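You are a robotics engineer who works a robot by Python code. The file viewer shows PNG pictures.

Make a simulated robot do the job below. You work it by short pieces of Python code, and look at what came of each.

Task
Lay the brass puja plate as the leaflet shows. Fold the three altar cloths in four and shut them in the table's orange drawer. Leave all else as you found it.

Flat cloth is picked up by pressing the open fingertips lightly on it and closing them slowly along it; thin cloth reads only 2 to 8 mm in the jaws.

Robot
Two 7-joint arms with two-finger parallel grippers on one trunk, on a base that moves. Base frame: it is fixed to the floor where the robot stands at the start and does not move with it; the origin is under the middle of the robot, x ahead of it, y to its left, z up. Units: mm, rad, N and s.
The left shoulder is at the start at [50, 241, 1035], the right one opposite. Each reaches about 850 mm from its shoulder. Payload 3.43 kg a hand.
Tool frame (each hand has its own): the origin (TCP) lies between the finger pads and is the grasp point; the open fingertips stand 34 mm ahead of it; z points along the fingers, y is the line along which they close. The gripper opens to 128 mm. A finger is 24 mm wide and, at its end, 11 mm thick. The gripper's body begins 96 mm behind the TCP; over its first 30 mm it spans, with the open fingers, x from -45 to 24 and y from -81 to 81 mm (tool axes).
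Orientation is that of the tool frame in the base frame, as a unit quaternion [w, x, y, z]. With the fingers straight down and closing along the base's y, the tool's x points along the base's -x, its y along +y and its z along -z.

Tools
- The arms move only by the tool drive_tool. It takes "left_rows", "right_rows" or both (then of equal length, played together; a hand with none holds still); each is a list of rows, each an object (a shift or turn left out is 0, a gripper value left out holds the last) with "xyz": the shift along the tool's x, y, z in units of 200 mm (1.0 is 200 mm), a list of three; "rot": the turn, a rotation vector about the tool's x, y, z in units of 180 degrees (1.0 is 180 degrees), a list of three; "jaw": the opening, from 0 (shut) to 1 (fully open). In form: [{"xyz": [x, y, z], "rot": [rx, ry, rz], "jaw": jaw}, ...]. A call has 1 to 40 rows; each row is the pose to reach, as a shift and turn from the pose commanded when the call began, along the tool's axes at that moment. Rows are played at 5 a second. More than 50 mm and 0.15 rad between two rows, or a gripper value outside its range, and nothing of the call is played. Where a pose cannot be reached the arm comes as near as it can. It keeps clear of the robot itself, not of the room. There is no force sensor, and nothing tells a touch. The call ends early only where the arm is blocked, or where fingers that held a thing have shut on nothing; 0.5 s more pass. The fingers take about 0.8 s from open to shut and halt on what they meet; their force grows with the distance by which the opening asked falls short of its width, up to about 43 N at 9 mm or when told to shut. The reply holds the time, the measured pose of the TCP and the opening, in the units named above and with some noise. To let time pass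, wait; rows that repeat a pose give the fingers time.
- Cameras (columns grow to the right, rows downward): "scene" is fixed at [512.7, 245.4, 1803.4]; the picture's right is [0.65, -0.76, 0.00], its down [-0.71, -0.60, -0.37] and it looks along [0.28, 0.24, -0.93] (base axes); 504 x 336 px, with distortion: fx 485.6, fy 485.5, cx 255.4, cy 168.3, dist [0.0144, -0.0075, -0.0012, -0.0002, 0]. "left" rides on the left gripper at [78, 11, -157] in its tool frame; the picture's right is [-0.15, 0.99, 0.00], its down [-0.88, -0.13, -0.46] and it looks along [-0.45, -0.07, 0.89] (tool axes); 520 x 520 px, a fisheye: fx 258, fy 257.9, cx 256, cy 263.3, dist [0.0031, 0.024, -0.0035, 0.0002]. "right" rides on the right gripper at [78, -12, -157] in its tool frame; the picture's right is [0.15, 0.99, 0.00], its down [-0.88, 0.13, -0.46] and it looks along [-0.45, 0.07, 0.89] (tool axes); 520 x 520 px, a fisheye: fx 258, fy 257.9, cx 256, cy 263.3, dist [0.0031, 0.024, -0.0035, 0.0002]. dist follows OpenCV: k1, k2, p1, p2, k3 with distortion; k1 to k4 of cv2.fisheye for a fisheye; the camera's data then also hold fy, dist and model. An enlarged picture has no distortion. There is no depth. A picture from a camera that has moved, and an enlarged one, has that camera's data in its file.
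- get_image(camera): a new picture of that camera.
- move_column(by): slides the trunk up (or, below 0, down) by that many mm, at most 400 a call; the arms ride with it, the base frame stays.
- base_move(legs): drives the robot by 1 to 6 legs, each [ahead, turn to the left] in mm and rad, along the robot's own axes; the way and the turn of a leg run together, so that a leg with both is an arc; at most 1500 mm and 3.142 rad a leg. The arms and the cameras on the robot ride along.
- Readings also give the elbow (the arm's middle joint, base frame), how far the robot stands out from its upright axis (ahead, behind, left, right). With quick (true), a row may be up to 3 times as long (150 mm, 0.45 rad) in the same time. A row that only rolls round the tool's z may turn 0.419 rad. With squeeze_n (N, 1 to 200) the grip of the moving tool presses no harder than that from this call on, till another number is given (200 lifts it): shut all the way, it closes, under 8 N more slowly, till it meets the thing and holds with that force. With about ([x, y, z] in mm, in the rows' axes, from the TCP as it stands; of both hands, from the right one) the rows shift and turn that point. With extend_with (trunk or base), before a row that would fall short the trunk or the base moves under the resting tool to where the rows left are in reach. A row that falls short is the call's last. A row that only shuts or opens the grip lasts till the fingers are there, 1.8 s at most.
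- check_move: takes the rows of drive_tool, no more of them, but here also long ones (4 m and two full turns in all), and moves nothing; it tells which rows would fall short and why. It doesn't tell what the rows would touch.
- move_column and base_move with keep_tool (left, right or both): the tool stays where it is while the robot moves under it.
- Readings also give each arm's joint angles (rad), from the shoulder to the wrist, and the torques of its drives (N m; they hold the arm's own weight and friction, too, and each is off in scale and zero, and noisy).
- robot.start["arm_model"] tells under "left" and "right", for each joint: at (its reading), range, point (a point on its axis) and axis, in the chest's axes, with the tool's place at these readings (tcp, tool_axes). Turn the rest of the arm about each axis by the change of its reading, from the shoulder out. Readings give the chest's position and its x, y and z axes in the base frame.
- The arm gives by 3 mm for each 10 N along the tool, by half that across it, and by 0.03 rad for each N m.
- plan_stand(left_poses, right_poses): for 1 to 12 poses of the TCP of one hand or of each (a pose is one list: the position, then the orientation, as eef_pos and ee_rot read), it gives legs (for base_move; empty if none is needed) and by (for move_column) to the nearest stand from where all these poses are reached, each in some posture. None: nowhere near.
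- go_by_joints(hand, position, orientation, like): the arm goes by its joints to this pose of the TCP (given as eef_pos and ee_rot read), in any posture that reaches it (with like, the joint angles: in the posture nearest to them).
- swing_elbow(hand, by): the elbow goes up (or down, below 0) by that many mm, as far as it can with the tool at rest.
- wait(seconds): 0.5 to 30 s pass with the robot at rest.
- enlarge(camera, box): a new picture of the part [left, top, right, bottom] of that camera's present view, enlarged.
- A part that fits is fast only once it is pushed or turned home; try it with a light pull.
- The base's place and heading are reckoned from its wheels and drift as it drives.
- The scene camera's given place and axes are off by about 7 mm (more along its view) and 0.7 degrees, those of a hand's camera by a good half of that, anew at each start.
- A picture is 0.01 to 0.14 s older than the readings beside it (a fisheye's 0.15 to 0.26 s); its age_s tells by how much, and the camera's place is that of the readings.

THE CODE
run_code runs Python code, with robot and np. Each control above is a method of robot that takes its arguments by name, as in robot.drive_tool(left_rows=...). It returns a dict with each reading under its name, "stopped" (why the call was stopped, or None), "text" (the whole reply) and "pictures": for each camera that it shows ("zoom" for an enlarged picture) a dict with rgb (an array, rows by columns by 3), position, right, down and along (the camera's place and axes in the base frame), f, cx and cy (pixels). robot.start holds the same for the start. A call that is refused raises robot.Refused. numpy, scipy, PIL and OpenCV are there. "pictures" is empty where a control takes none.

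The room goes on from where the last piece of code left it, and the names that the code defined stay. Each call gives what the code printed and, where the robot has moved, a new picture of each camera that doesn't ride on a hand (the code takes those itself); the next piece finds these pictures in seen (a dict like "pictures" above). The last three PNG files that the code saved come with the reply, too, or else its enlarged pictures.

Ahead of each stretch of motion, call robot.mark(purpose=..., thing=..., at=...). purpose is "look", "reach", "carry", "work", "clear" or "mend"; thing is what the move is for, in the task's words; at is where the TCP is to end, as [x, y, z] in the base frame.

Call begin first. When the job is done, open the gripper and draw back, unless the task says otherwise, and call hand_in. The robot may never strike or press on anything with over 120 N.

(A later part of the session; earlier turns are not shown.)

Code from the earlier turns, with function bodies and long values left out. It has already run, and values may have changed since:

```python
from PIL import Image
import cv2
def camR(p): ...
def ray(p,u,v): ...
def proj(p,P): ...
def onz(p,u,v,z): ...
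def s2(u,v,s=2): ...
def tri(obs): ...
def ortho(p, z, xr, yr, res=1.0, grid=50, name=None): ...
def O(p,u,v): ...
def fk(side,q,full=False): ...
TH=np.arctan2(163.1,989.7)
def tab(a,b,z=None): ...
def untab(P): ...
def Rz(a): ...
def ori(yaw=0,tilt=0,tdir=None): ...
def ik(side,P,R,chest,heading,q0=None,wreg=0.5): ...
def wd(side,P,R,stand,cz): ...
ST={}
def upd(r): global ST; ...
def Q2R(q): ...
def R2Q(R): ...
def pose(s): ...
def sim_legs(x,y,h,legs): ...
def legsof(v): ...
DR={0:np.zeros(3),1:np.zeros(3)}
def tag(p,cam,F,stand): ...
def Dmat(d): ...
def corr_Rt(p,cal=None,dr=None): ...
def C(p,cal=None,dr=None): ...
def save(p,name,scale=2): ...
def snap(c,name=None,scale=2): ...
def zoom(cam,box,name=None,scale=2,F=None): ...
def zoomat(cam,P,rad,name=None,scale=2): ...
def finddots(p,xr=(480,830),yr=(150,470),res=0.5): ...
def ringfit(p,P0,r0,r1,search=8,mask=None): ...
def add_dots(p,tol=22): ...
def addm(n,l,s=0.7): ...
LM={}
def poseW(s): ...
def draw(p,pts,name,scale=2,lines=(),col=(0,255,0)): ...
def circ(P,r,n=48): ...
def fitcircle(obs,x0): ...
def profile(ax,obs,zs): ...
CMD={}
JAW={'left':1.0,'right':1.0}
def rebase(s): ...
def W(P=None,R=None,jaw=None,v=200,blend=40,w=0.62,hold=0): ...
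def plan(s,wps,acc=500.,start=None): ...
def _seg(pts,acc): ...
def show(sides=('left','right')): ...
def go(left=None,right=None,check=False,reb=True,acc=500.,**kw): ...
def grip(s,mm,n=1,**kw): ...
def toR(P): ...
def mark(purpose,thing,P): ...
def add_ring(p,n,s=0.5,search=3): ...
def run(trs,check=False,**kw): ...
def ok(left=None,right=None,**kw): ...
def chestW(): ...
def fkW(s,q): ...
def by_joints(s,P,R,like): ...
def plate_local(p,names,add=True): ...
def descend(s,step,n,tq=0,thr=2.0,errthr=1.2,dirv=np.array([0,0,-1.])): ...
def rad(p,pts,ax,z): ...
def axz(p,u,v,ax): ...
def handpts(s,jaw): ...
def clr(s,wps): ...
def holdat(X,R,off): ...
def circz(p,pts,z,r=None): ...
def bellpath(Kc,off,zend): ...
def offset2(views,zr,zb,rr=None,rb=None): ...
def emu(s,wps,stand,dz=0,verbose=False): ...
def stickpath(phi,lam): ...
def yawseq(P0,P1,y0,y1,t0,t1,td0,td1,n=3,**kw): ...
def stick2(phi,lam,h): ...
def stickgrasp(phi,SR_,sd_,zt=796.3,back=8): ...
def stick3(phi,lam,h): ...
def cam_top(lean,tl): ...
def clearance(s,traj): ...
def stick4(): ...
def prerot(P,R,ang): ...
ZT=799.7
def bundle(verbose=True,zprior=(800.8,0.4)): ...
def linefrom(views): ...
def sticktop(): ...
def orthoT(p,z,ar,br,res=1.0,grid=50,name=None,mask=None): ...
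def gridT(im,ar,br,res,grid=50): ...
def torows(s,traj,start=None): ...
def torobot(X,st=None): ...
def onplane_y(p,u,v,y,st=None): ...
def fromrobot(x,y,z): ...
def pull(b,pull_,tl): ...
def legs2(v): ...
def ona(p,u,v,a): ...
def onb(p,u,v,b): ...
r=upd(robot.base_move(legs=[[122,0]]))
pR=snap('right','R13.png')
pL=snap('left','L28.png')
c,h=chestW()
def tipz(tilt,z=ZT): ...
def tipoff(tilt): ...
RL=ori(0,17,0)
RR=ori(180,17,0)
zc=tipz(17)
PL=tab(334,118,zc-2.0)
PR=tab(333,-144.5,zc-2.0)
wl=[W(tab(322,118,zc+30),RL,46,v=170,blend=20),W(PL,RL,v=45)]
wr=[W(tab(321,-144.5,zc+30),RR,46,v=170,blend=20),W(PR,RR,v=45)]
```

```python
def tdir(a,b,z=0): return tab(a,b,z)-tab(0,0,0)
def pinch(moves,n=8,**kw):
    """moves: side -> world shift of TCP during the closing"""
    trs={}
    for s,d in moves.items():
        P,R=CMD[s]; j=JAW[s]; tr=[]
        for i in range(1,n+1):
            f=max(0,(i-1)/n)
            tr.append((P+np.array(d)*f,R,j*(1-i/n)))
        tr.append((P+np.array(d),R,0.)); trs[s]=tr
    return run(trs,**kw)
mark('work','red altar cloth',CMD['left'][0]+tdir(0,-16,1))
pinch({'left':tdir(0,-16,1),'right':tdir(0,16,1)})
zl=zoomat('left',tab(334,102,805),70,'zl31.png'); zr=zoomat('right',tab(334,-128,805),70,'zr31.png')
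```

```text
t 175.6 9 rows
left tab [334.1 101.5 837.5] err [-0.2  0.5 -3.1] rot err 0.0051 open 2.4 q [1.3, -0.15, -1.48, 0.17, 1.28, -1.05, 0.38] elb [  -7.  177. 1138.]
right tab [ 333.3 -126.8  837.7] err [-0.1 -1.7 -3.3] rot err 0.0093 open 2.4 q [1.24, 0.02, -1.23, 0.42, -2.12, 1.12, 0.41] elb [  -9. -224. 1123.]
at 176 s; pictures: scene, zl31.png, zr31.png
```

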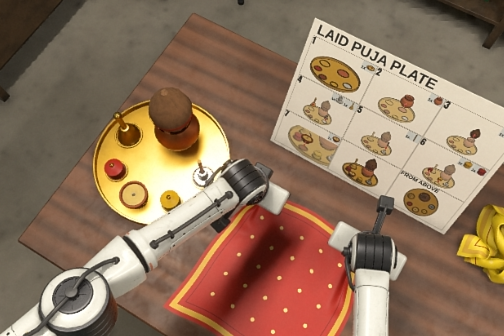

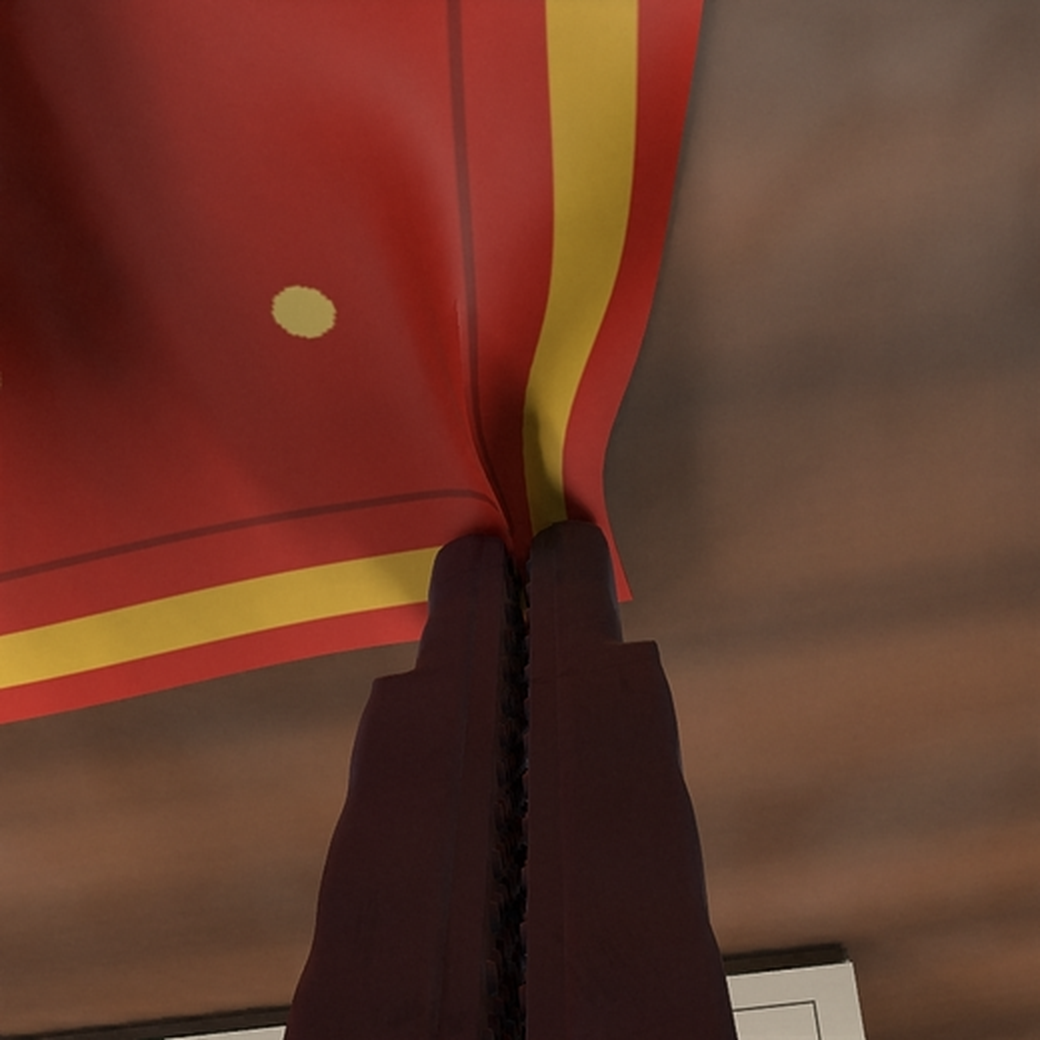

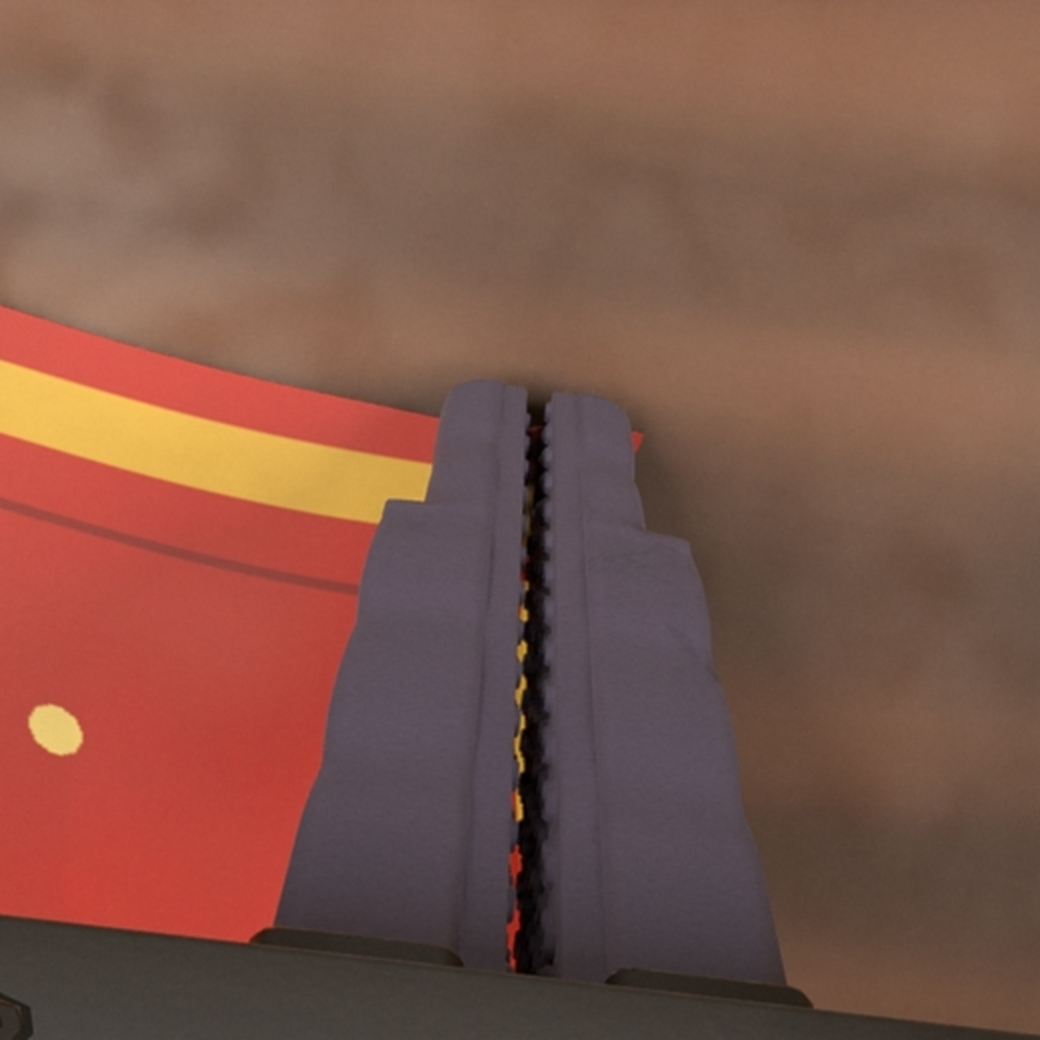

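```python
TIP=np.array([0,0,34.])
def WT(a,b,z,R,**k): return W(holdat(tab(a,b,z),R,TIP),R,**k)
def tipW(s):
    P,R=poseW(s); return untab(P+R@TIP)
print(tipW('left'),tipW('right'))
arc=[(335,828,18,0),(305,870,22,1),(250,908,29,3),(190,918,36,5),(125,897,44,7),(80,862,50,8)]
wl=[WT(a,100.5+db,z,ori(0,t,0),v=130,blend=30) for a,z,t,db in arc]
wr=[WT(a,-126+db,z,ori(180,t,0),v=130,blend=30) for a,z,t,db in arc]
fin=[WT(41,109,818,ori(0,55,0))],[WT(40,-117,818,ori(180,55,0))]
clr('left',wl+fin[0]); clr('right',wr+fin[1])
if ok(left=wl+fin[0],right=wr+fin[1]):
    mark('work','red altar cloth',wl[-1]['P'])
    go(left=wl,right=wr)
    pL=snap('left','L32.png'); pR=snap('right','R32.png')
```

```text
[344.11888542 101.40441269 805.01744987] [ 343.28071482 -126.57969548  805.18383505]
left {'pot': (115, 0), 'bell': (248, 0), 'stick': (65, 0), 'red': (235, 0), 'yellow': (128, 0), 'lamp': (179, 0), 'leaflet': (115, 0), 'table': (8.5, 15)}
right {'pot': (340, 0), 'bell': (474, 0), 'stick': (280, 0), 'red': (445, 0), 'yellow': (306, 0), 'lamp': (369, 0), 'leaflet': (115, 0), 'table': (8.5, 15)}
16 rows; right hand would fall short: row 15, 16 (row 15: joint 3, 5 at its end (1 is at the shoulder); short by 23.0 mm and 0.035 rad; another posture of the arm reaches the last pose; with extend_with the robot looks for a place from which the rows are in reach)
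at 176 s; pictures: scene
```

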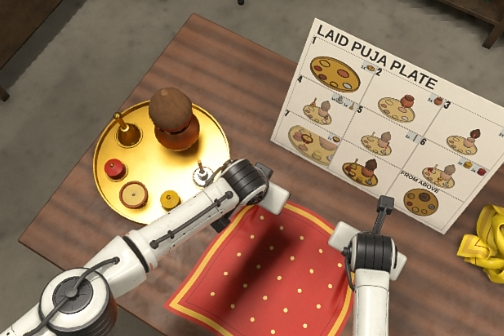

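```python
def foldpath(tf):
    arc=[(335,828,0.02,0),(305,870,.13,1),(250,908,.32,3),(190,918,.5,5),(125,897,.72,7),(80,862,.87,8)]
    wl=[WT(a,100.5+db,z,ori(0,17+(tf-17)*t,0),v=130,blend=30) for a,z,t,db in arc]
    wr=[WT(a,-126+db,z,ori(180,17+(tf-17)*t,0),v=130,blend=30) for a,z,t,db in arc]
    return wl,wr,[WT(41,109,815,ori(0,tf,0))],[WT(40,-117,815,ori(180,tf,0))]
for tf in (48,42,36):
    wl,wr,fl,fr=foldpath(tf); print(tf)
    ok(left=wl+fl+[WT(0,109,860,ori(0,tf-5,0))],right=wr+fr+[WT(0,-117,860,ori(180,tf-5,0))])
```

```text
48
17 rows; every row is in reach
42
17 rows; every row is in reach
36
17 rows; every row is in reach
at 176 s; pictures: scene
```

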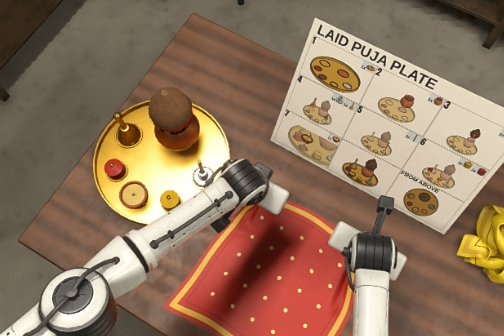

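```python
wl,wr,fl,fr=foldpath(45)
mark('work','red altar cloth',wl[-1]['P'])
go(left=wl,right=wr,reb=False)
pL=snap('left','L32.png'); pR=snap('right','R32.png')
```

```text
t 178.9 14 rows
left tab [ 57.7 107.3 886.3] err [-0.3  1.2  1.2] rot err 0.0053 open 2.4 q [1.26, 0.56, -1.89, 2.26, 0.35, -1.58, 1.87] elb [ -38.  392. 1130.]
right tab [  56.9 -117.4  884. ] err [ 0.7 -0.5  3.5] rot err 0.0097 open 2.2 q [1.15, 0.67, -1.8, 2.29, -2.86, 1.56, 1.74] elb [ -76. -415. 1110.]
at 179 s; pictures: scene, L32.png, R32.png
```

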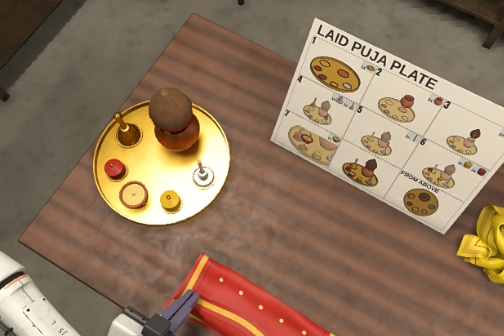

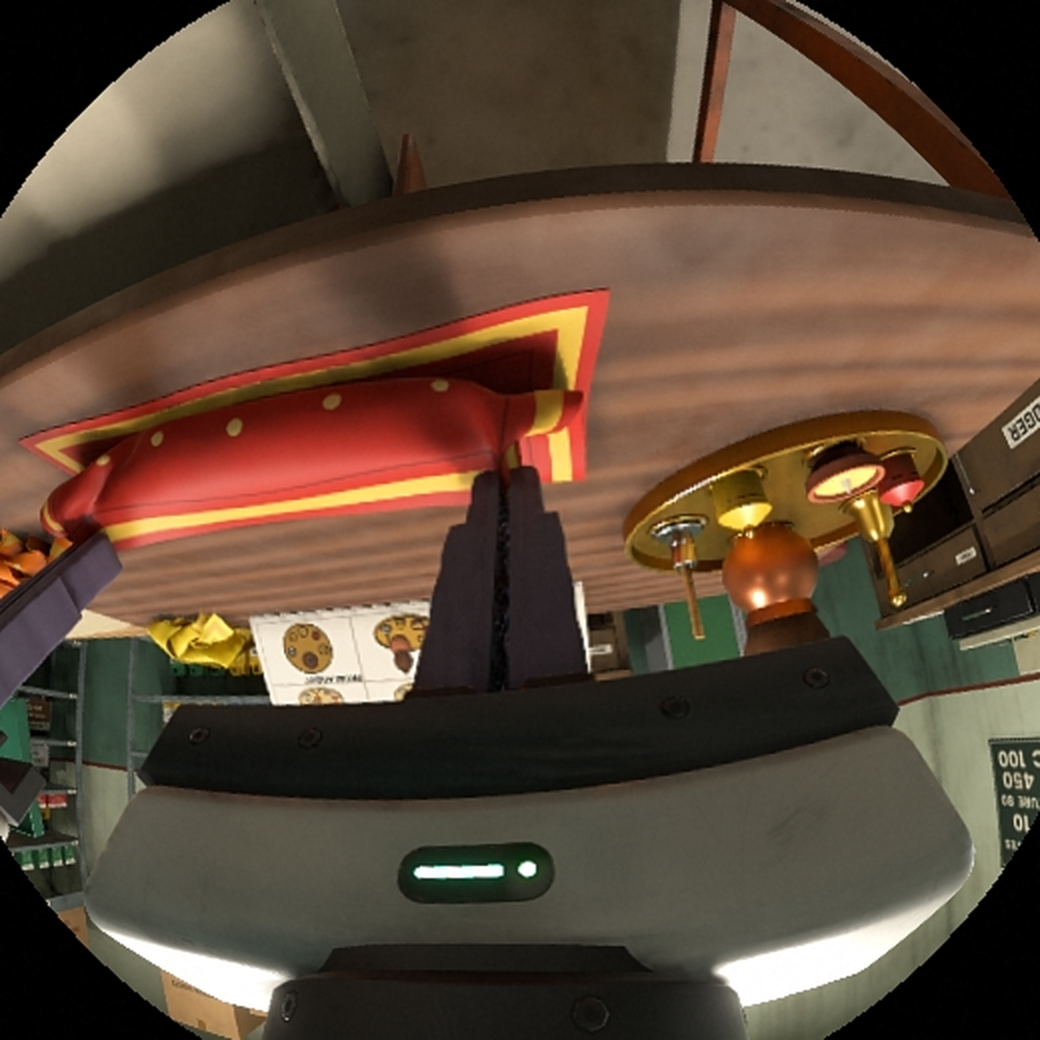

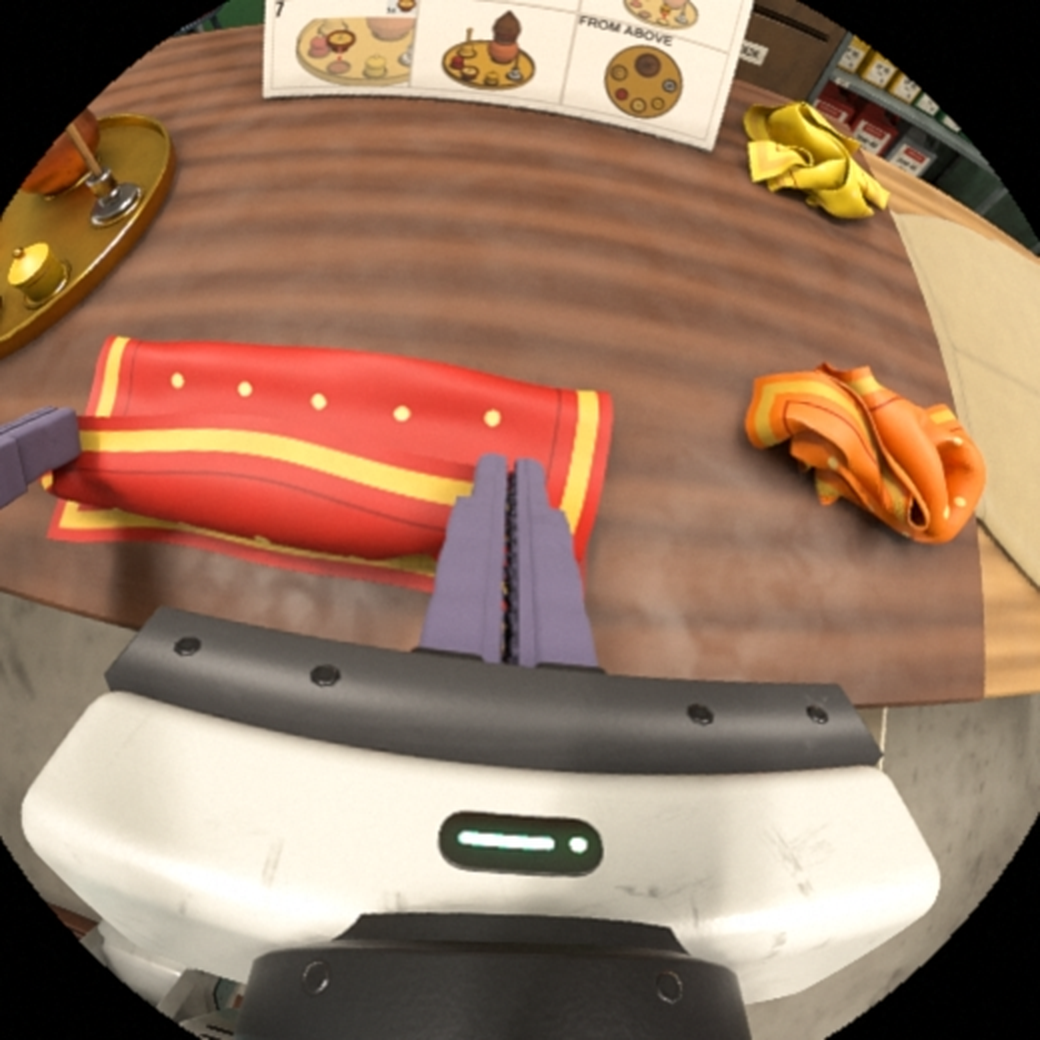

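```python
zr=zoomat('right',tab(80,60,830),130,'zr33.png'); zl=zoomat('left',tab(70,-100,830),110,'zl33.png'); zl2=zoomat('left',tab(70,120,830),80,'zl34.png')
cL=C(pL); cR=C(pR)
print('near L',untab(onz(cL,*s2(609,289),801)).round(1),untab(onz(cR,*s2(48,540),801)).round(1))
print('near R',untab(onz(cL,*s2(19,441),801)).round(1))
print('fold L',untab(onz(cR,*s2(108,337),810)).round(1),'fold R',untab(onz(cR,*s2(612,394),810)).round(1),'mid',untab(onz(cR,*s2(380,354),810)).round(1))
```

```text
near L [ 32.  157.3 801. ] [ 30.3 154.7 801. ]
near R [  33.3 -166.3  801. ]
fold L [166.2 153.5 810. ] fold R [ 158.2 -172.6  810. ] mid [162.9 -41.5 810. ]
at 179 s; pictures: zr33.png, zl33.png, zl34.png
```

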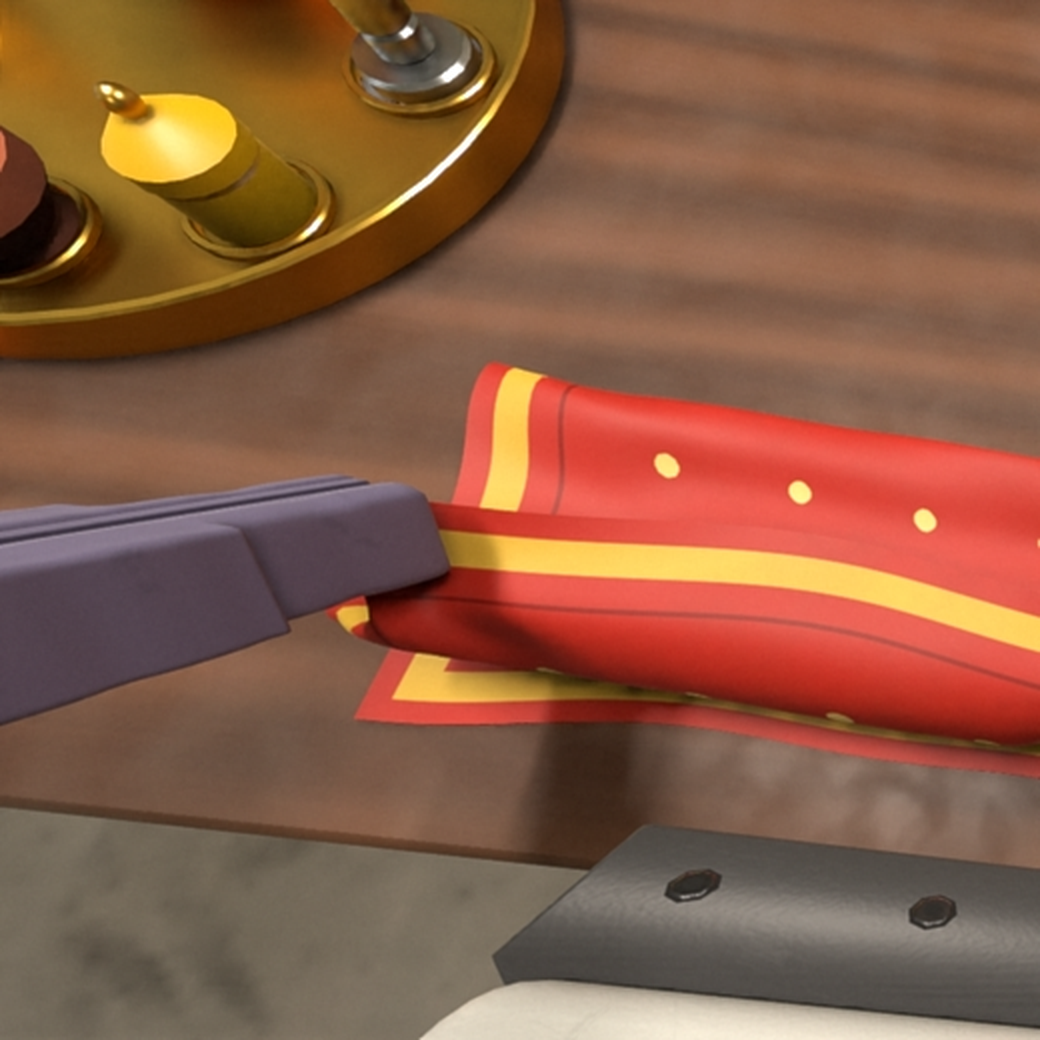

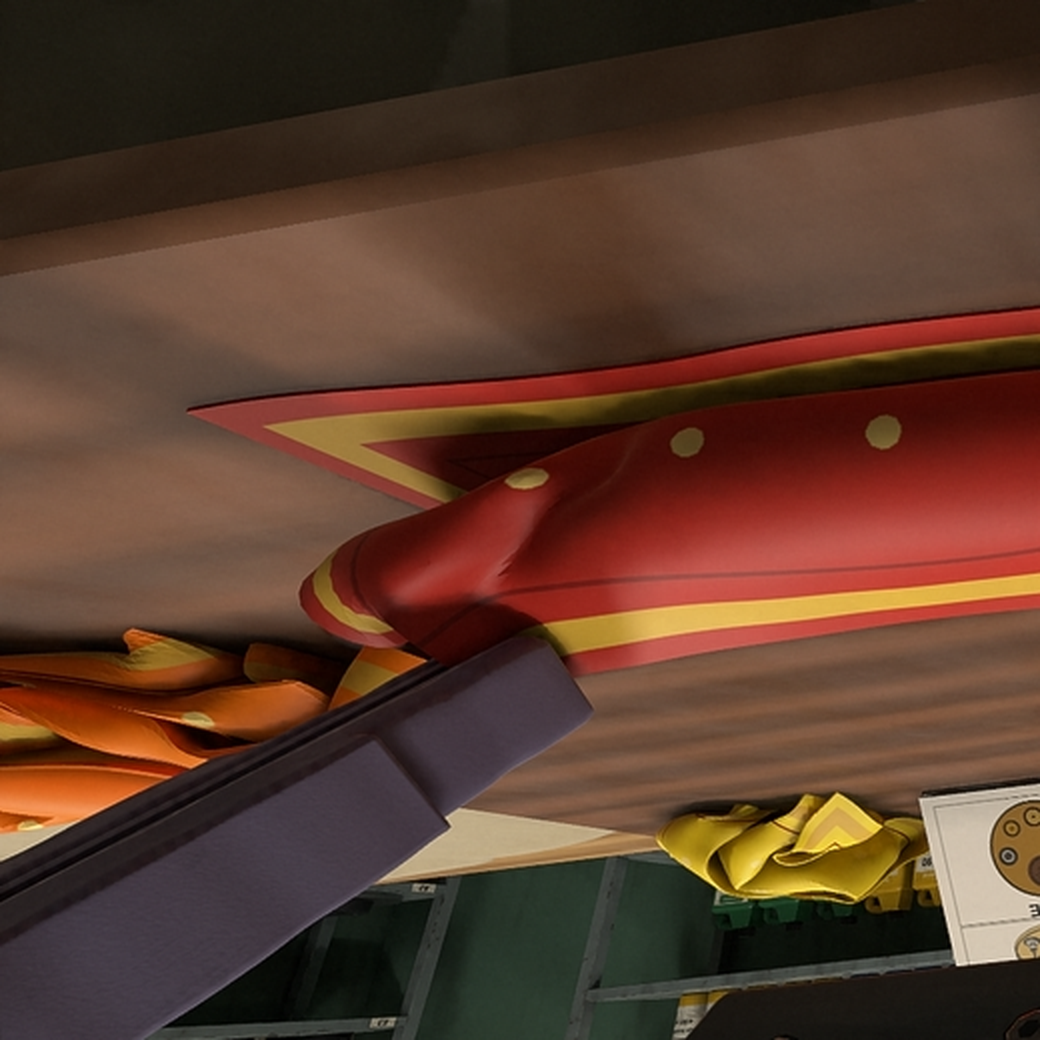

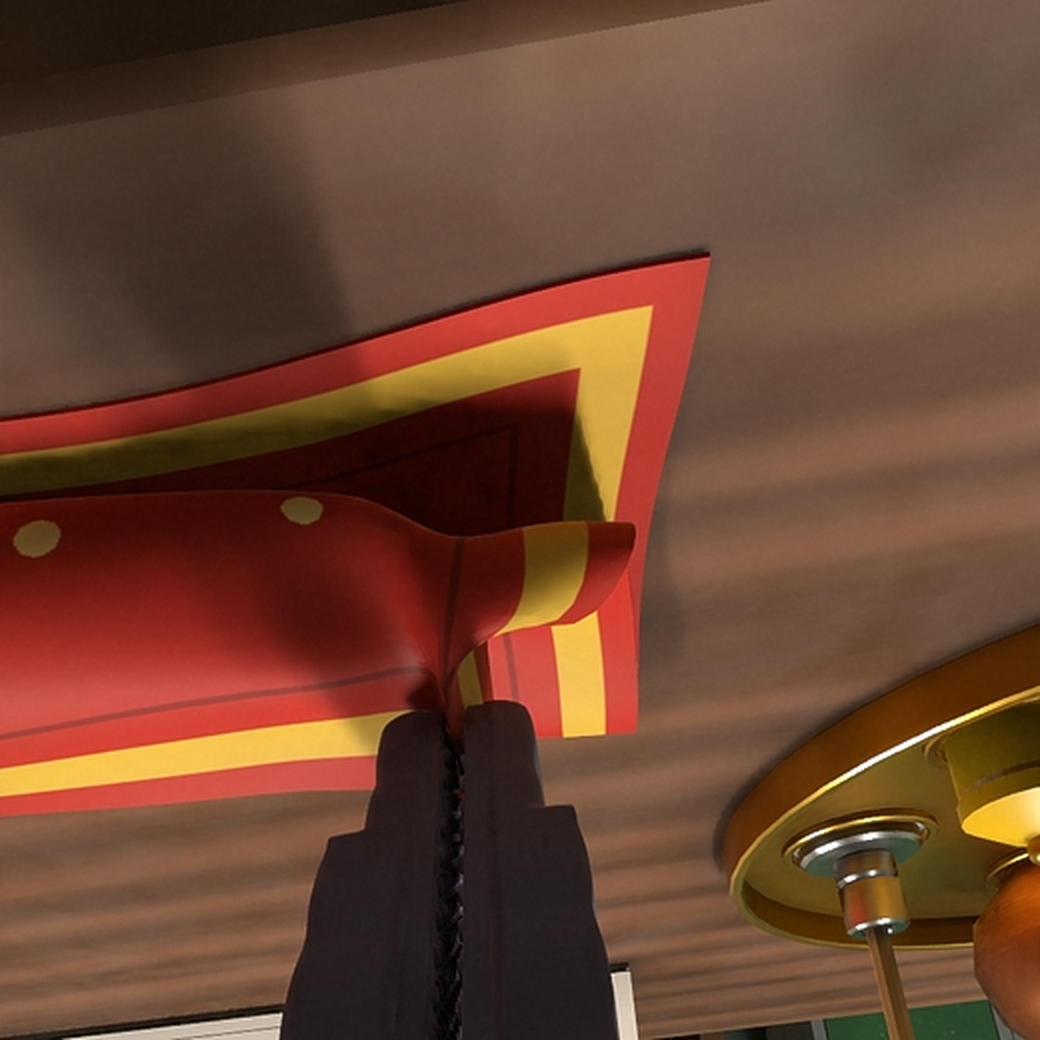

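```python
from scipy.optimize import minimize
import time
class Rod:
    """heavy elastica, unit weight per mm; s=0 end is fixed at x=x0 (bottom layer). floor z=0"""
    def __init__(S,L=324.,n=54,Lb=20.,x0=32.,mu=0.5,t=2.):
        S.n=n; S.ds=L/n; S.B=Lb**3; S.th=np.zeros(n); S.x0=x0; S.mu=mu; S.t=t; S.L=L
        S.s=np.arange(1,n+1)*S.ds; S.N=np.zeros(n); S.Bs=np.ones(n-1)
    def xy(S,th=None):
        th=S.th if th is None else th
        return S.x0+np.cumsum(np.cos(th))*S.ds, np.cumsum(np.sin(th))*S.ds
    def step(S,clamp=None,sc=None,ka=1.,it=1):
        for _ in range(it):
            xp,zp=S.xy(); N=S.N.copy(); k=30.
            top=np.maximum.accumulate(S.th>np.pi/2); fl=np.where(top,S.t,0.)
            i=None if clamp is None else int(round(sc/S.ds))-1
            def f(th):
                x,z=S.xy(th); d=np.diff(th); E=0.5*S.B/S.ds*(S.Bs*d)@d+S.ds*z.sum()
                g=np.zeros(S.n); g[1:]+=S.B/S.ds*d*S.Bs; g[:-1]-=S.B/S.ds*d*S.Bs
                gz=np.full(S.n,S.ds); gx=np.zeros(S.n)
                p=np.minimum(z-fl,0); E+=0.5*k*p@p; gz+=k*p
                u=x-xp; r=np.sqrt(u*u+0.02**2); E+=S.mu*N@r; gx+=S.mu*N*u/r
                if i is not None:
                    ex,ez=x[i]-clamp[0],z[i]-clamp[1]; E+=0.5*300*(ex*ex+ez*ez); gx[i]+=300*ex; gz[i]+=300*ez
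                    if clamp[2] is not None:
                        e=th[i]-clamp[2]; K=ka*20*S.B/S.ds; E+=0.5*K*e*e; g[i]+=K*e
                cx=np.cumsum(gx[::-1])[::-1]; cz=np.cumsum(gz[::-1])[::-1]
                g+=S.ds*(-np.sin(th)*cx+np.cos(th)*cz); return E,g
            r=minimize(f,S.th,jac=True,method='BFGS',options=dict(maxiter=600,gtol=1e-1)); S.th=r.x
            x,z=S.xy(); S.N=np.where(top,-k*np.minimum(z-fl,0),0)
            if i is not None: S.F=(300*(clamp[0]-x[i]),300*(clamp[1]-z[i]))
        return S
    def follow(S,path,sc,step=6.,ka=1.):
        for p,q in zip(path[:-1],path[1:]):
            m=max(1,int(np.hypot(q[0]-p[0],q[1]-p[1])/step),int(abs(q[2]-p[2])/8))
            for j in range(1,m+1):
                c=np.array(p)+(np.array(q)-np.array(p))*j/m; S.step((c[0],c[1],np.radians(c[2])),sc,ka)
        return S
def plotrods(rods,name='rod.png',xr=(-40,360),zr=170,sc=2.5):
    im=np.full((int(zr*sc)+20,int((xr[1]-xr[0])*sc),3),255,np.uint8); cols=[(255,0,0),(0,150,0),(0,0,255),(200,0,200),(0,160,160),(150,100,0),(0,0,0)]
    for a in range(int(np.ceil(xr[0]/50))*50,xr[1],50): cv2.line(im,(int((a-xr[0])*sc),0),(int((a-xr[0])*sc),im.shape[0]),(220,220,220),1); cv2.putText(im,str(a),(int((a-xr[0])*sc),12),0,0.4,(0,0,0),1)
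    for z in range(0,zr,25): cv2.line(im,(0,int((zr-z)*sc)),(im.shape[1],int((zr-z)*sc)),(220,220,220),1)
    for k,(x,z) in enumerate(rods):
        cv2.polylines(im,[np.round(np.c_[(x-xr[0])*sc,(zr-z)*sc]).astype(np.int32)],False,cols[k%7],2,cv2.LINE_AA)
    Image.fromarray(im).save(name)
# measured dots of the row next to the held edge (left cam & right cam)
print('row4 mid dot',untab(tri([O(C(zl),882,432),O(C(zr),838,717)])[0]).round(1),tri([O(C(zl),882,432),O(C(zr),838,717)])[1])
print('row4 dot',untab(tri([O(C(zl),686,441),O(C(zr),986,742)])[0]).round(1),tri([O(C(zl),686,441),O(C(zr),986,742)])[1])
ps=snap('scene'); cs=C(ps)
zs=zoom('scene',[160,236,310,336],'zs35.png')
t0=time.time(); res=[]
past=[(338,0,0),(328,24,1),(297,66,5),(243,103,9),(183,112,14),(118,90,20),(72,54,24)]
RODS={}
for Lb in (14,20,26):
    S=Rod(Lb=Lb).follow(past,306); x,z=S.xy(); res.append((x,z)); RODS[Lb]=S
    print(Lb,'apex',x.max().round(1),'loop h',z[x>x.max()-40].max().round(1),'belly',x[30:].min().round(1),'s260',np.interp(260,S.s,x).round(1),np.interp(260,S.s,z).round(1),'s162',np.interp(162,S.s,x).round(1),np.interp(162,S.s,z).round(1),time.time()-t0)
plotrods(res)
```

```text
row4 mid dot [ 48.8  -6.8 824. ] [0.1, 0.1]
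row4 dot [ 47.5 -54.1 819.2] [0.2, 0.2]
14 apex 179.8 loop h 11.8 belly 65.3 s260 79.5 14.8 s162 171.9 11.8 0.6778318881988525
20 apex 173.5 loop h 17.4 belly 62.3 s260 72.1 14.6 s162 163.3 17.4 1.314471960067749
26 apex 166.8 loop h 22.4 belly 58.0 s260 63.4 14.9 s162 152.5 22.4 1.9255902767181396
at 179 s; pictures: zs35.png, rod.png
```

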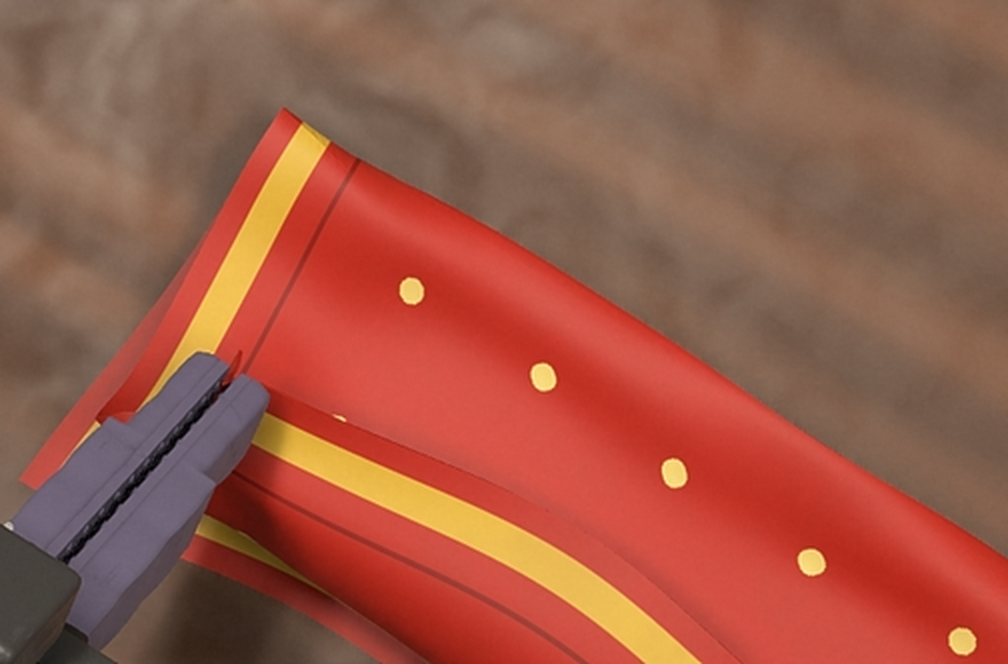

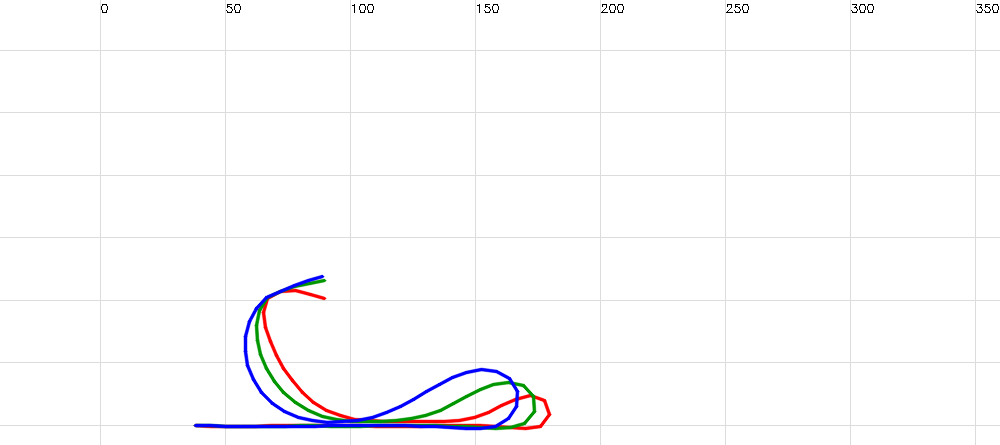

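```python
cs=C(zs)
for a,b in zip([(411,291),(543,377),(674,473),(811,562),(962,641)],[(177,380),(245,389),(319,401),(402,413),(492,418)]):
    X,e=tri([O(cs,*a),O(cR,*b)]); print(untab(X).round(1),e)
X,e=tri([O(cs,285,108),O(cR,108,337)]); print('foldL',untab(X).round(1),e)
X,e=tri([O(cs,341,420),O(cR,120,420)])
print([untab(LM['dot%d'%k]).round().tolist() for k in range(25)])
res=[]
for Lb,stiff in ((22,5),(26,5),(30,5),(26,12)):
    S=Rod(Lb=Lb); S.Bs[(S.s[:-1]>275)]=stiff; S.follow(past,306); x,z=S.xy(); res.append((x,z)); RODS[Lb,stiff]=S
    print(Lb,stiff,'apex',x.max().round(1),'loop h',z[x>x.max()-40].max().round(1),'belly',x[30:].min().round(1),'s260',np.interp(260,S.s,x).round(1),np.interp(260,S.s,z).round(1),'s162',np.interp(162,S.s,x).round(1),np.interp(162,S.s,z).round(1))
plotrods(res)
```

```text
[138.6  84.5 805.7] [0.1, 0.1]
[137.4  36.9 802. ] [0.1, 0.1]
[133.2 -11.6 802.9] [0.0, 0.0]
[131.9 -59.5 801.6] [0.0, 0.0]
[ 134.9 -108.6  803.7] [0.1, 0.1]
foldL [164.  146.7 815.7] [1.5, 1.5]
[[284.0, -109.0, 800.0], [290.0, -62.0, 800.0], [294.0, -14.0, 800.0], [235.0, -113.0, 800.0], [242.0, -65.0, 800.0], [245.0, -18.0, 800.0], [242.0, 30.0, 800.0], [242.0, 79.0, 800.0], [188.0, -112.0, 800.0], [195.0, -63.0, 800.0], [196.0, -14.0, 800.0], [195.0, 34.0, 800.0], [195.0, 83.0, 800.0], [141.0, -106.0, 800.0], [147.0, -57.0, 800.0], [147.0, -9.0, 800.0], [147.0, 38.0, 800.0], [148.0, 86.0, 800.0], [94.0, -103.0, 800.0], [99.0, -56.0, 800.0], [99.0, -8.0, 800.0], [100.0, 39.0, 800.0], [99.0, 87.0, 800.0], [291.0, 33.0, 800.0], [289.0, 80.0, 800.0]]
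22 5 apex 162.2 loop h 19.0 belly 50.6 s260 52.4 16.7 s162 141.6 17.4
26 5 apex 155.9 loop h 22.7 belly 44.9 s260 45.4 19.9 s162 130.9 20.2
30 5 apex 151.0 loop h 25.7 belly 41.0 s260 41.1 22.6 s162 122.5 22.6
26 12 apex 151.0 loop h 22.7 belly 39.2 s260 39.4 24.2 s162 121.3 18.1
at 179 s; pictures: rod.png
```

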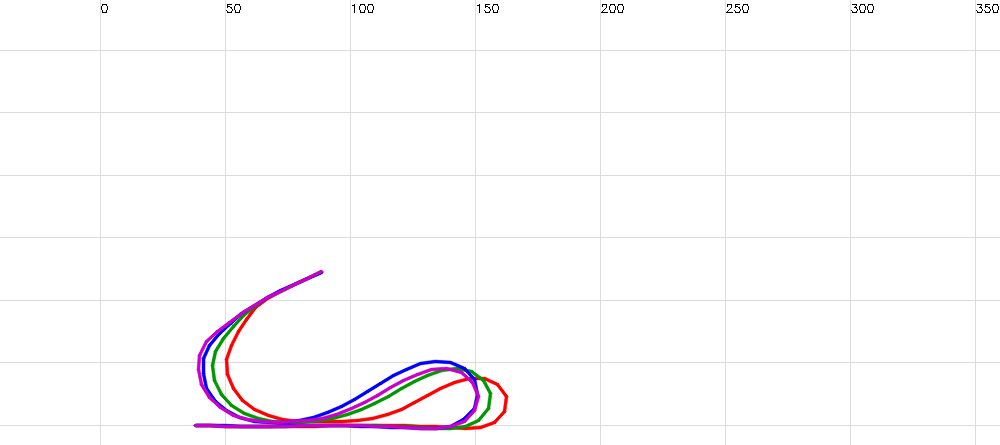

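```python
class Rod2:
    """rod hanging from a clamp; s from the clamp; th = direction of each segment going away from the clamp"""
    def __init__(S,L=306.,n=51,Lb=12.,mu=0.5,t=2.,stiff=30,sl=40):
        S.n=n; S.ds=L/n; S.B=Lb**3; S.mu=mu; S.t=t; S.s=np.arange(1,n+1)*S.ds; S.N=np.zeros(n)
        S.Bs=1+stiff*np.clip(1-(S.s-S.ds)/sl,0,1)**2; S.th=np.full(n,np.pi); S.c=np.array([338.,0,np.pi]); S.edge=None
    def xy(S,th=None,c=None):
        th=S.th if th is None else th; c=S.c if c is None else c
        return c[0]+np.cumsum(np.cos(th))*S.ds, c[1]+np.cumsum(np.sin(th))*S.ds
    def step(S,c,it=2):
        xp,zp=S.xy(); S.c=np.array(c,float); k=30.
        for _ in range(it):
            N=S.N.copy()
            def f(th):
                x,z=S.xy(th); d=np.diff(np.r_[S.c[2],th]); m=S.B/S.ds*S.Bs*d; E=0.5*m@d+S.ds*z.sum()
                g=m.copy(); g[:-1]-=m[1:]
                gz=np.full(S.n,S.ds); p=np.minimum(z,0); E+=0.5*k*p@p; gz+=k*p
                u=x-xp; r=np.sqrt(u*u+0.02**2); E+=S.mu*N@r; gx=S.mu*N*u/r
                cx=np.cumsum(gx[::-1])[::-1]; cz=np.cumsum(gz[::-1])[::-1]
                return E,g+S.ds*(-np.sin(th)*cx+np.cos(th)*cz)
            S.th=minimize(f,S.th,jac=True,method='BFGS',options=dict(maxiter=600,gtol=1e-1)).x
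            x,z=S.xy(); S.N=0.3*S.N+0.7*(-k*np.minimum(z,0))
        return S
    def follow(S,path,step=3.,log=None):
        for q in path:
            p=S.c.copy(); q=np.array([q[0],q[1],np.pi+np.radians(q[2])])
            m=max(1,int(np.hypot(*(q-p)[:2])/step),int(abs(q[2]-p[2])/0.1))
            for j in range(1,m+1): S.step(p+(q-p)*j/m)
            if log is not None:
                x,z=S.xy(); log.append((np.r_[S.c[0],x],np.r_[S.c[1],z]))
        return S
import copy
res=[]; t0=time.time()
for st,sl in ((100,50),(300,60),(1000,60)):
    S=Rod2(stiff=st,sl=sl).follow(past[1:]); x,z=S.xy(); res.append((x,z)); RODS[st]=S
    print(st,sl,'end',x[-1].round(1),'apex',x.max().round(1),'s260',np.interp(48,S.s,x).round(1),np.interp(48,S.s,z).round(1),'s162',np.interp(145,S.s,x).round(1),np.interp(145,S.s,z).round(1),time.time()-t0)
plotrods(res)
```

```text
100 50 end 29.6 apex 160.3 s260 47.0 16.7 s162 137.3 2.5 2.3888227939605713
300 60 end 29.1 apex 147.7 s260 35.2 24.2 s162 112.6 -0.2 4.593344688415527
1000 60 end 30.7 apex 140.8 s260 30.4 30.3 s162 97.0 -0.3 6.979288339614868
at 179 s; pictures: rod.png
```

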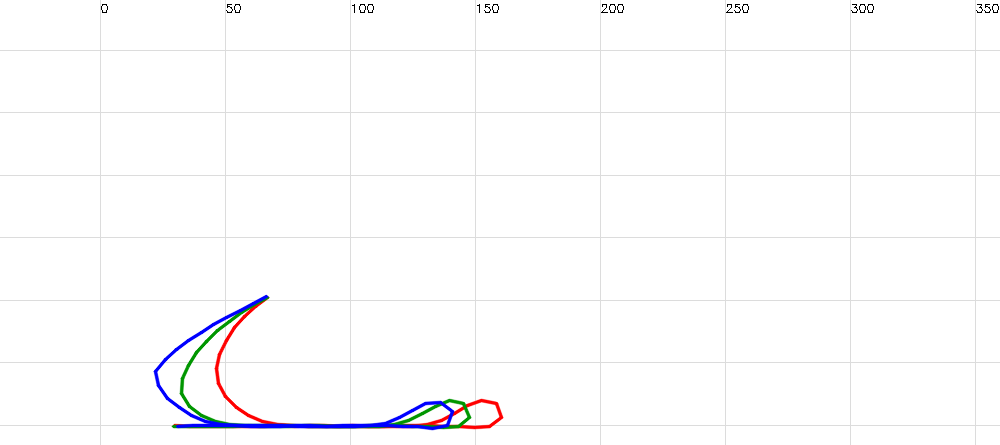

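```python
S=copy.deepcopy(RODS[100]); log=[]
up=[(110,130,22),(190,255,22),(245,318,22)]
S.follow(up,log=log)
down=[(225,296,20),(165,250,16),(100,195,12),(55,150,8),(75,110,6),(120,55,3),(148,12,0)]
S.follow(down,log=log)
for (x,z),c in zip(log,up+down): print(c,'free end',x[-1].round(1),z[-1].round(1),'xmin',x.min().round(1))
plotrods(log,zr=340,sc=2.2)
```

```text
(110, 130, 22) free end 29.6 -0.2 xmin 29.6
(190, 255, 22) free end 85.7 -0.2 xmin 85.7
(245, 318, 22) free end 225.4 18.8 xmin 225.4
(225, 296, 20) free end 209.4 -0.6 xmin 200.9
(165, 250, 16) free end 209.4 -0.2 xmin 142.8
(100, 195, 12) free end 209.3 -0.2 xmin 76.1
(55, 150, 8) free end 209.1 -0.2 xmin 29.4
(75, 110, 6) free end 209.1 -0.2 xmin 27.9
(120, 55, 3) free end 209.2 -0.2 xmin 30.6
(148, 12, 0) free end 209.2 -0.2 xmin 30.3
at 179 s; pictures: rod.png
```

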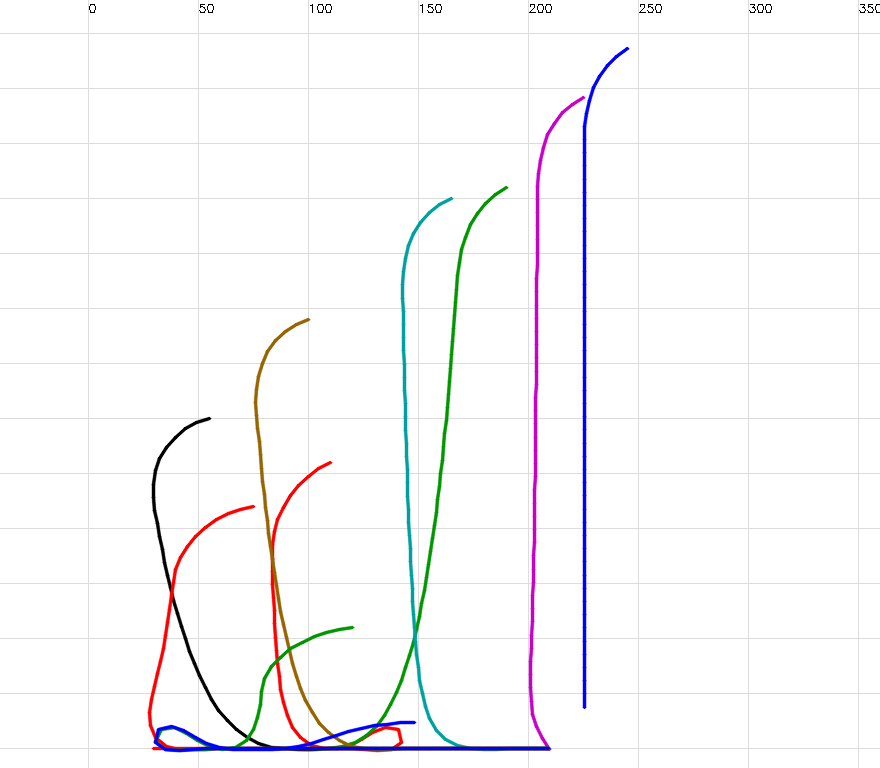

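```python
def WC(side,a,b,h,tilt,yaw=None,**k):
    """clamp point (near corner of the finger tip) at (a,b,ZT+h)"""
    t=np.radians(tilt); R=ori((0 if side=='left' else 180) if yaw is None else yaw,tilt,0)
    return WT(a+11*np.cos(t),b,ZT+h+11*np.sin(t),R,**k)
def two(path,half,**k):
    return [WC('left',a,b+half,h,t,**k) for a,b,h,t in path],[WC('right',a,b-half,h,t,**k) for a,b,h,t in path]
half=(108.5+118)/2
up=[(110,-5,130,39),(175,-15,255,39),(216,-42,320,39)]
down=[(196,-42,297,37),(135,-42,252,33),(72,-42,200,29),(40,-42,165,25),(55,-42,112,23),(110,-42,55,20),(150,-42,12,17)]
wl,wr=two(up+down,half,v=130,blend=20)
clr('left',wl); clr('right',wr)
if ok(left=wl,right=wr):
    wl,wr=two(up,half,v=140,blend=50)
    mark('work','red altar cloth',wl[-1]['P'])
    go(left=wl,right=wr,acc=250)
    pL=snap('left','L36.png'); pR=snap('right','R36.png')
```

```text
left {'pot': (227, 28), 'bell': (311, 28), 'stick': (168, 28), 'red': (269, 28), 'yellow': (158, 28), 'lamp': (197, 28), 'leaflet': (289, 28), 'table': (11.7, 28)}
right {'pot': (420, 28), 'bell': (527, 28), 'stick': (348, 28), 'red': (481, 28), 'yellow': (345, 28), 'lamp': (399, 28), 'leaflet': (289, 28), 'table': (11.7, 28)}
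29 rows; every row is in reach
t 182.0 13 rows
left tab [ 203.4   70.6 1151.7] err [-0.4  0.6  1.3] rot err 0.0039 open 2.4 q [1.77, 0.42, -1.44, 1.76, 1.13, -1.58, 1.31] elb [ -12.  353. 1280.]
right tab [ 203.5 -156.7 1153.2] err [-0.5  1.4 -0.2] rot err 0.0076 open 2.2 q [1.67, 0.7, -1.31, 1.89, -2.03, 1.57, 1.12] elb [ -59. -424. 1248.]
at 183 s; pictures: scene, L36.png, R36.png
```

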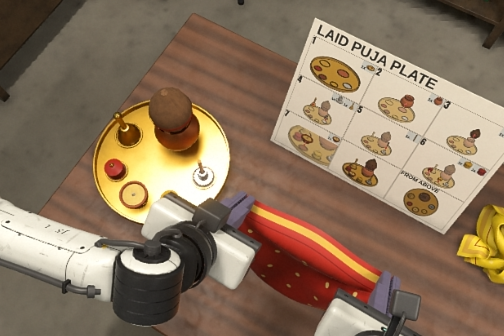

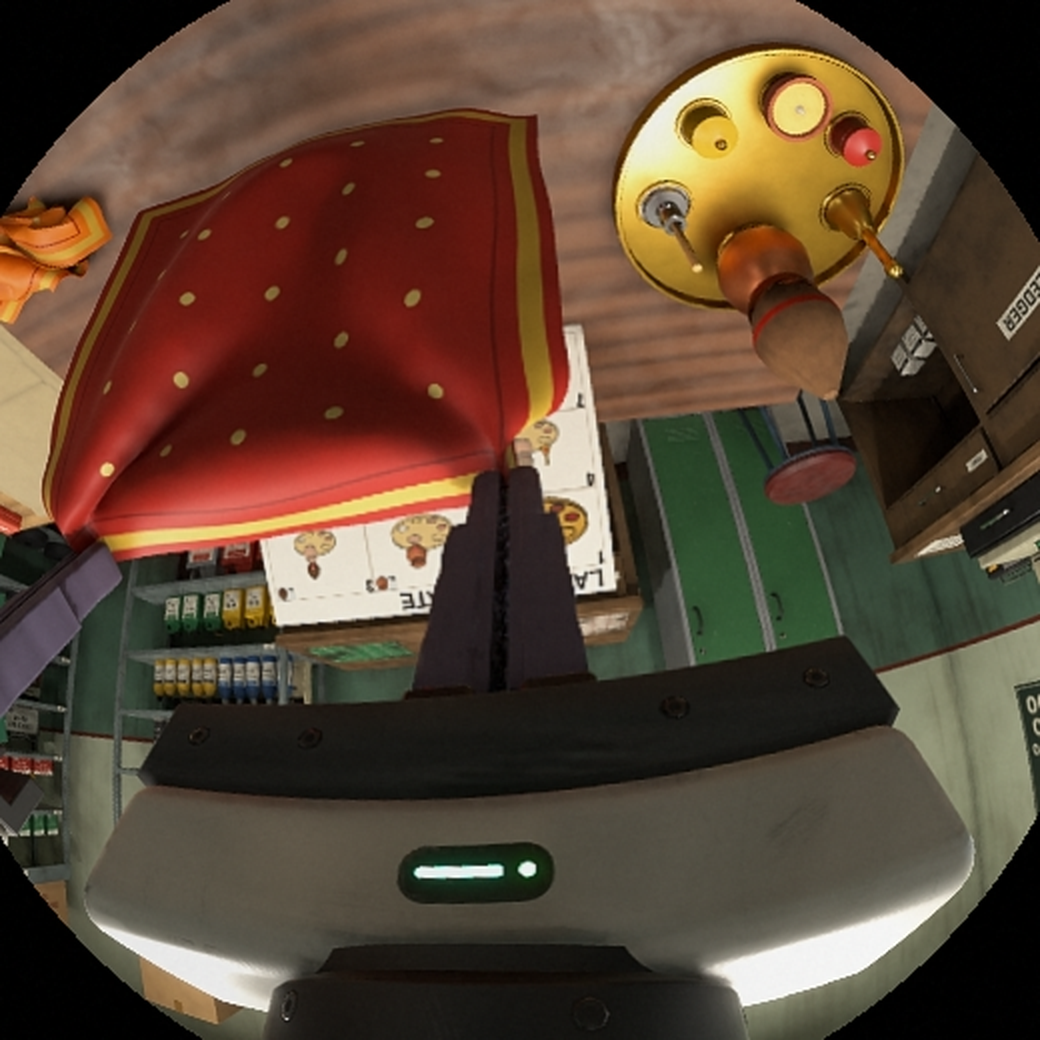

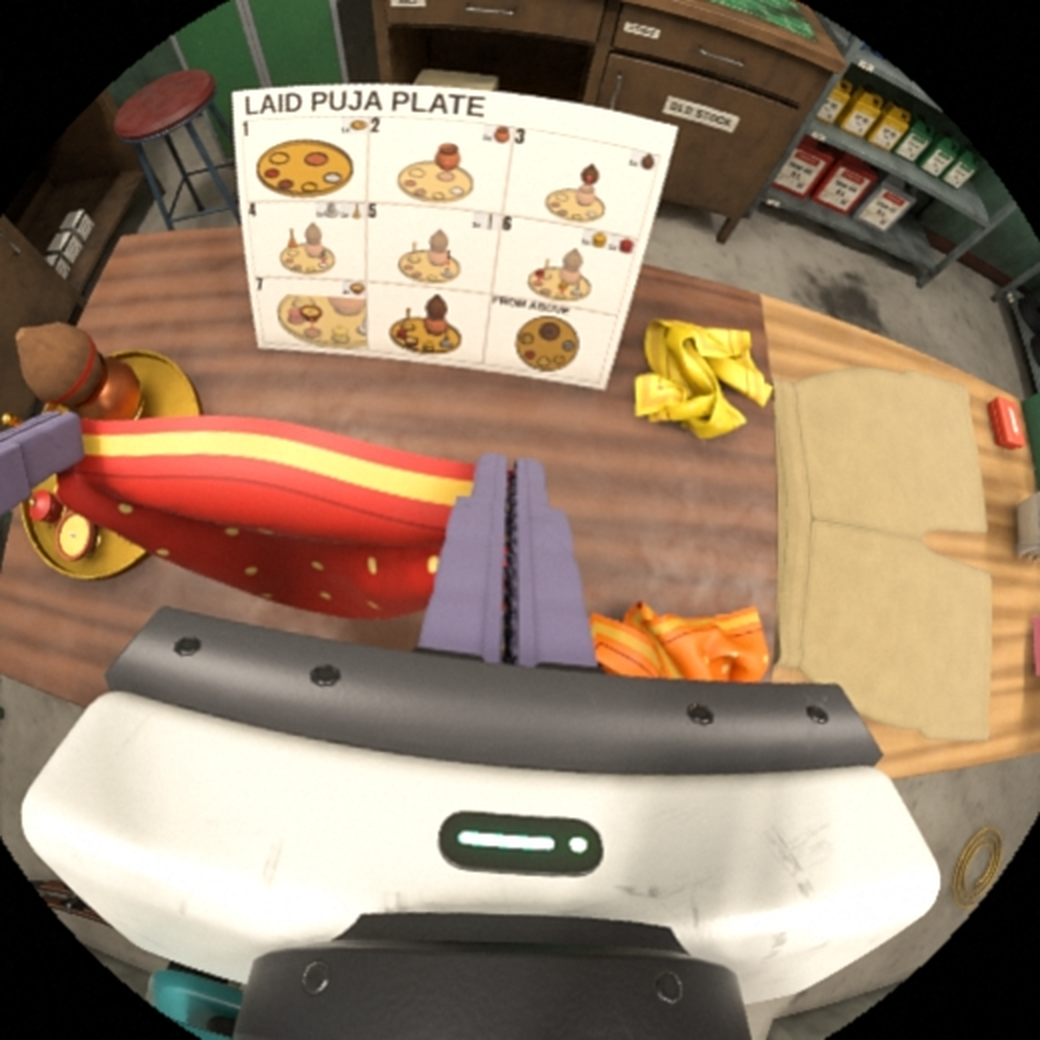

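```python
time.sleep(1.5)
pL=snap('left','L37.png'); zl=zoom('left',[40,20,300,280],'zl37.png'); ps=snap('scene'); zs=zoom('scene',[220,180,420,313],'zs37.png')
cL=C(pL)
print(ona(cL,*s2(537,116),200).round(),ona(cL,*s2(138,213),200).round())
```

```text
[200. 122. 820.] [ 200. -257.  768.]
at 185 s; pictures: L37.png, zl37.png, zs37.png
```

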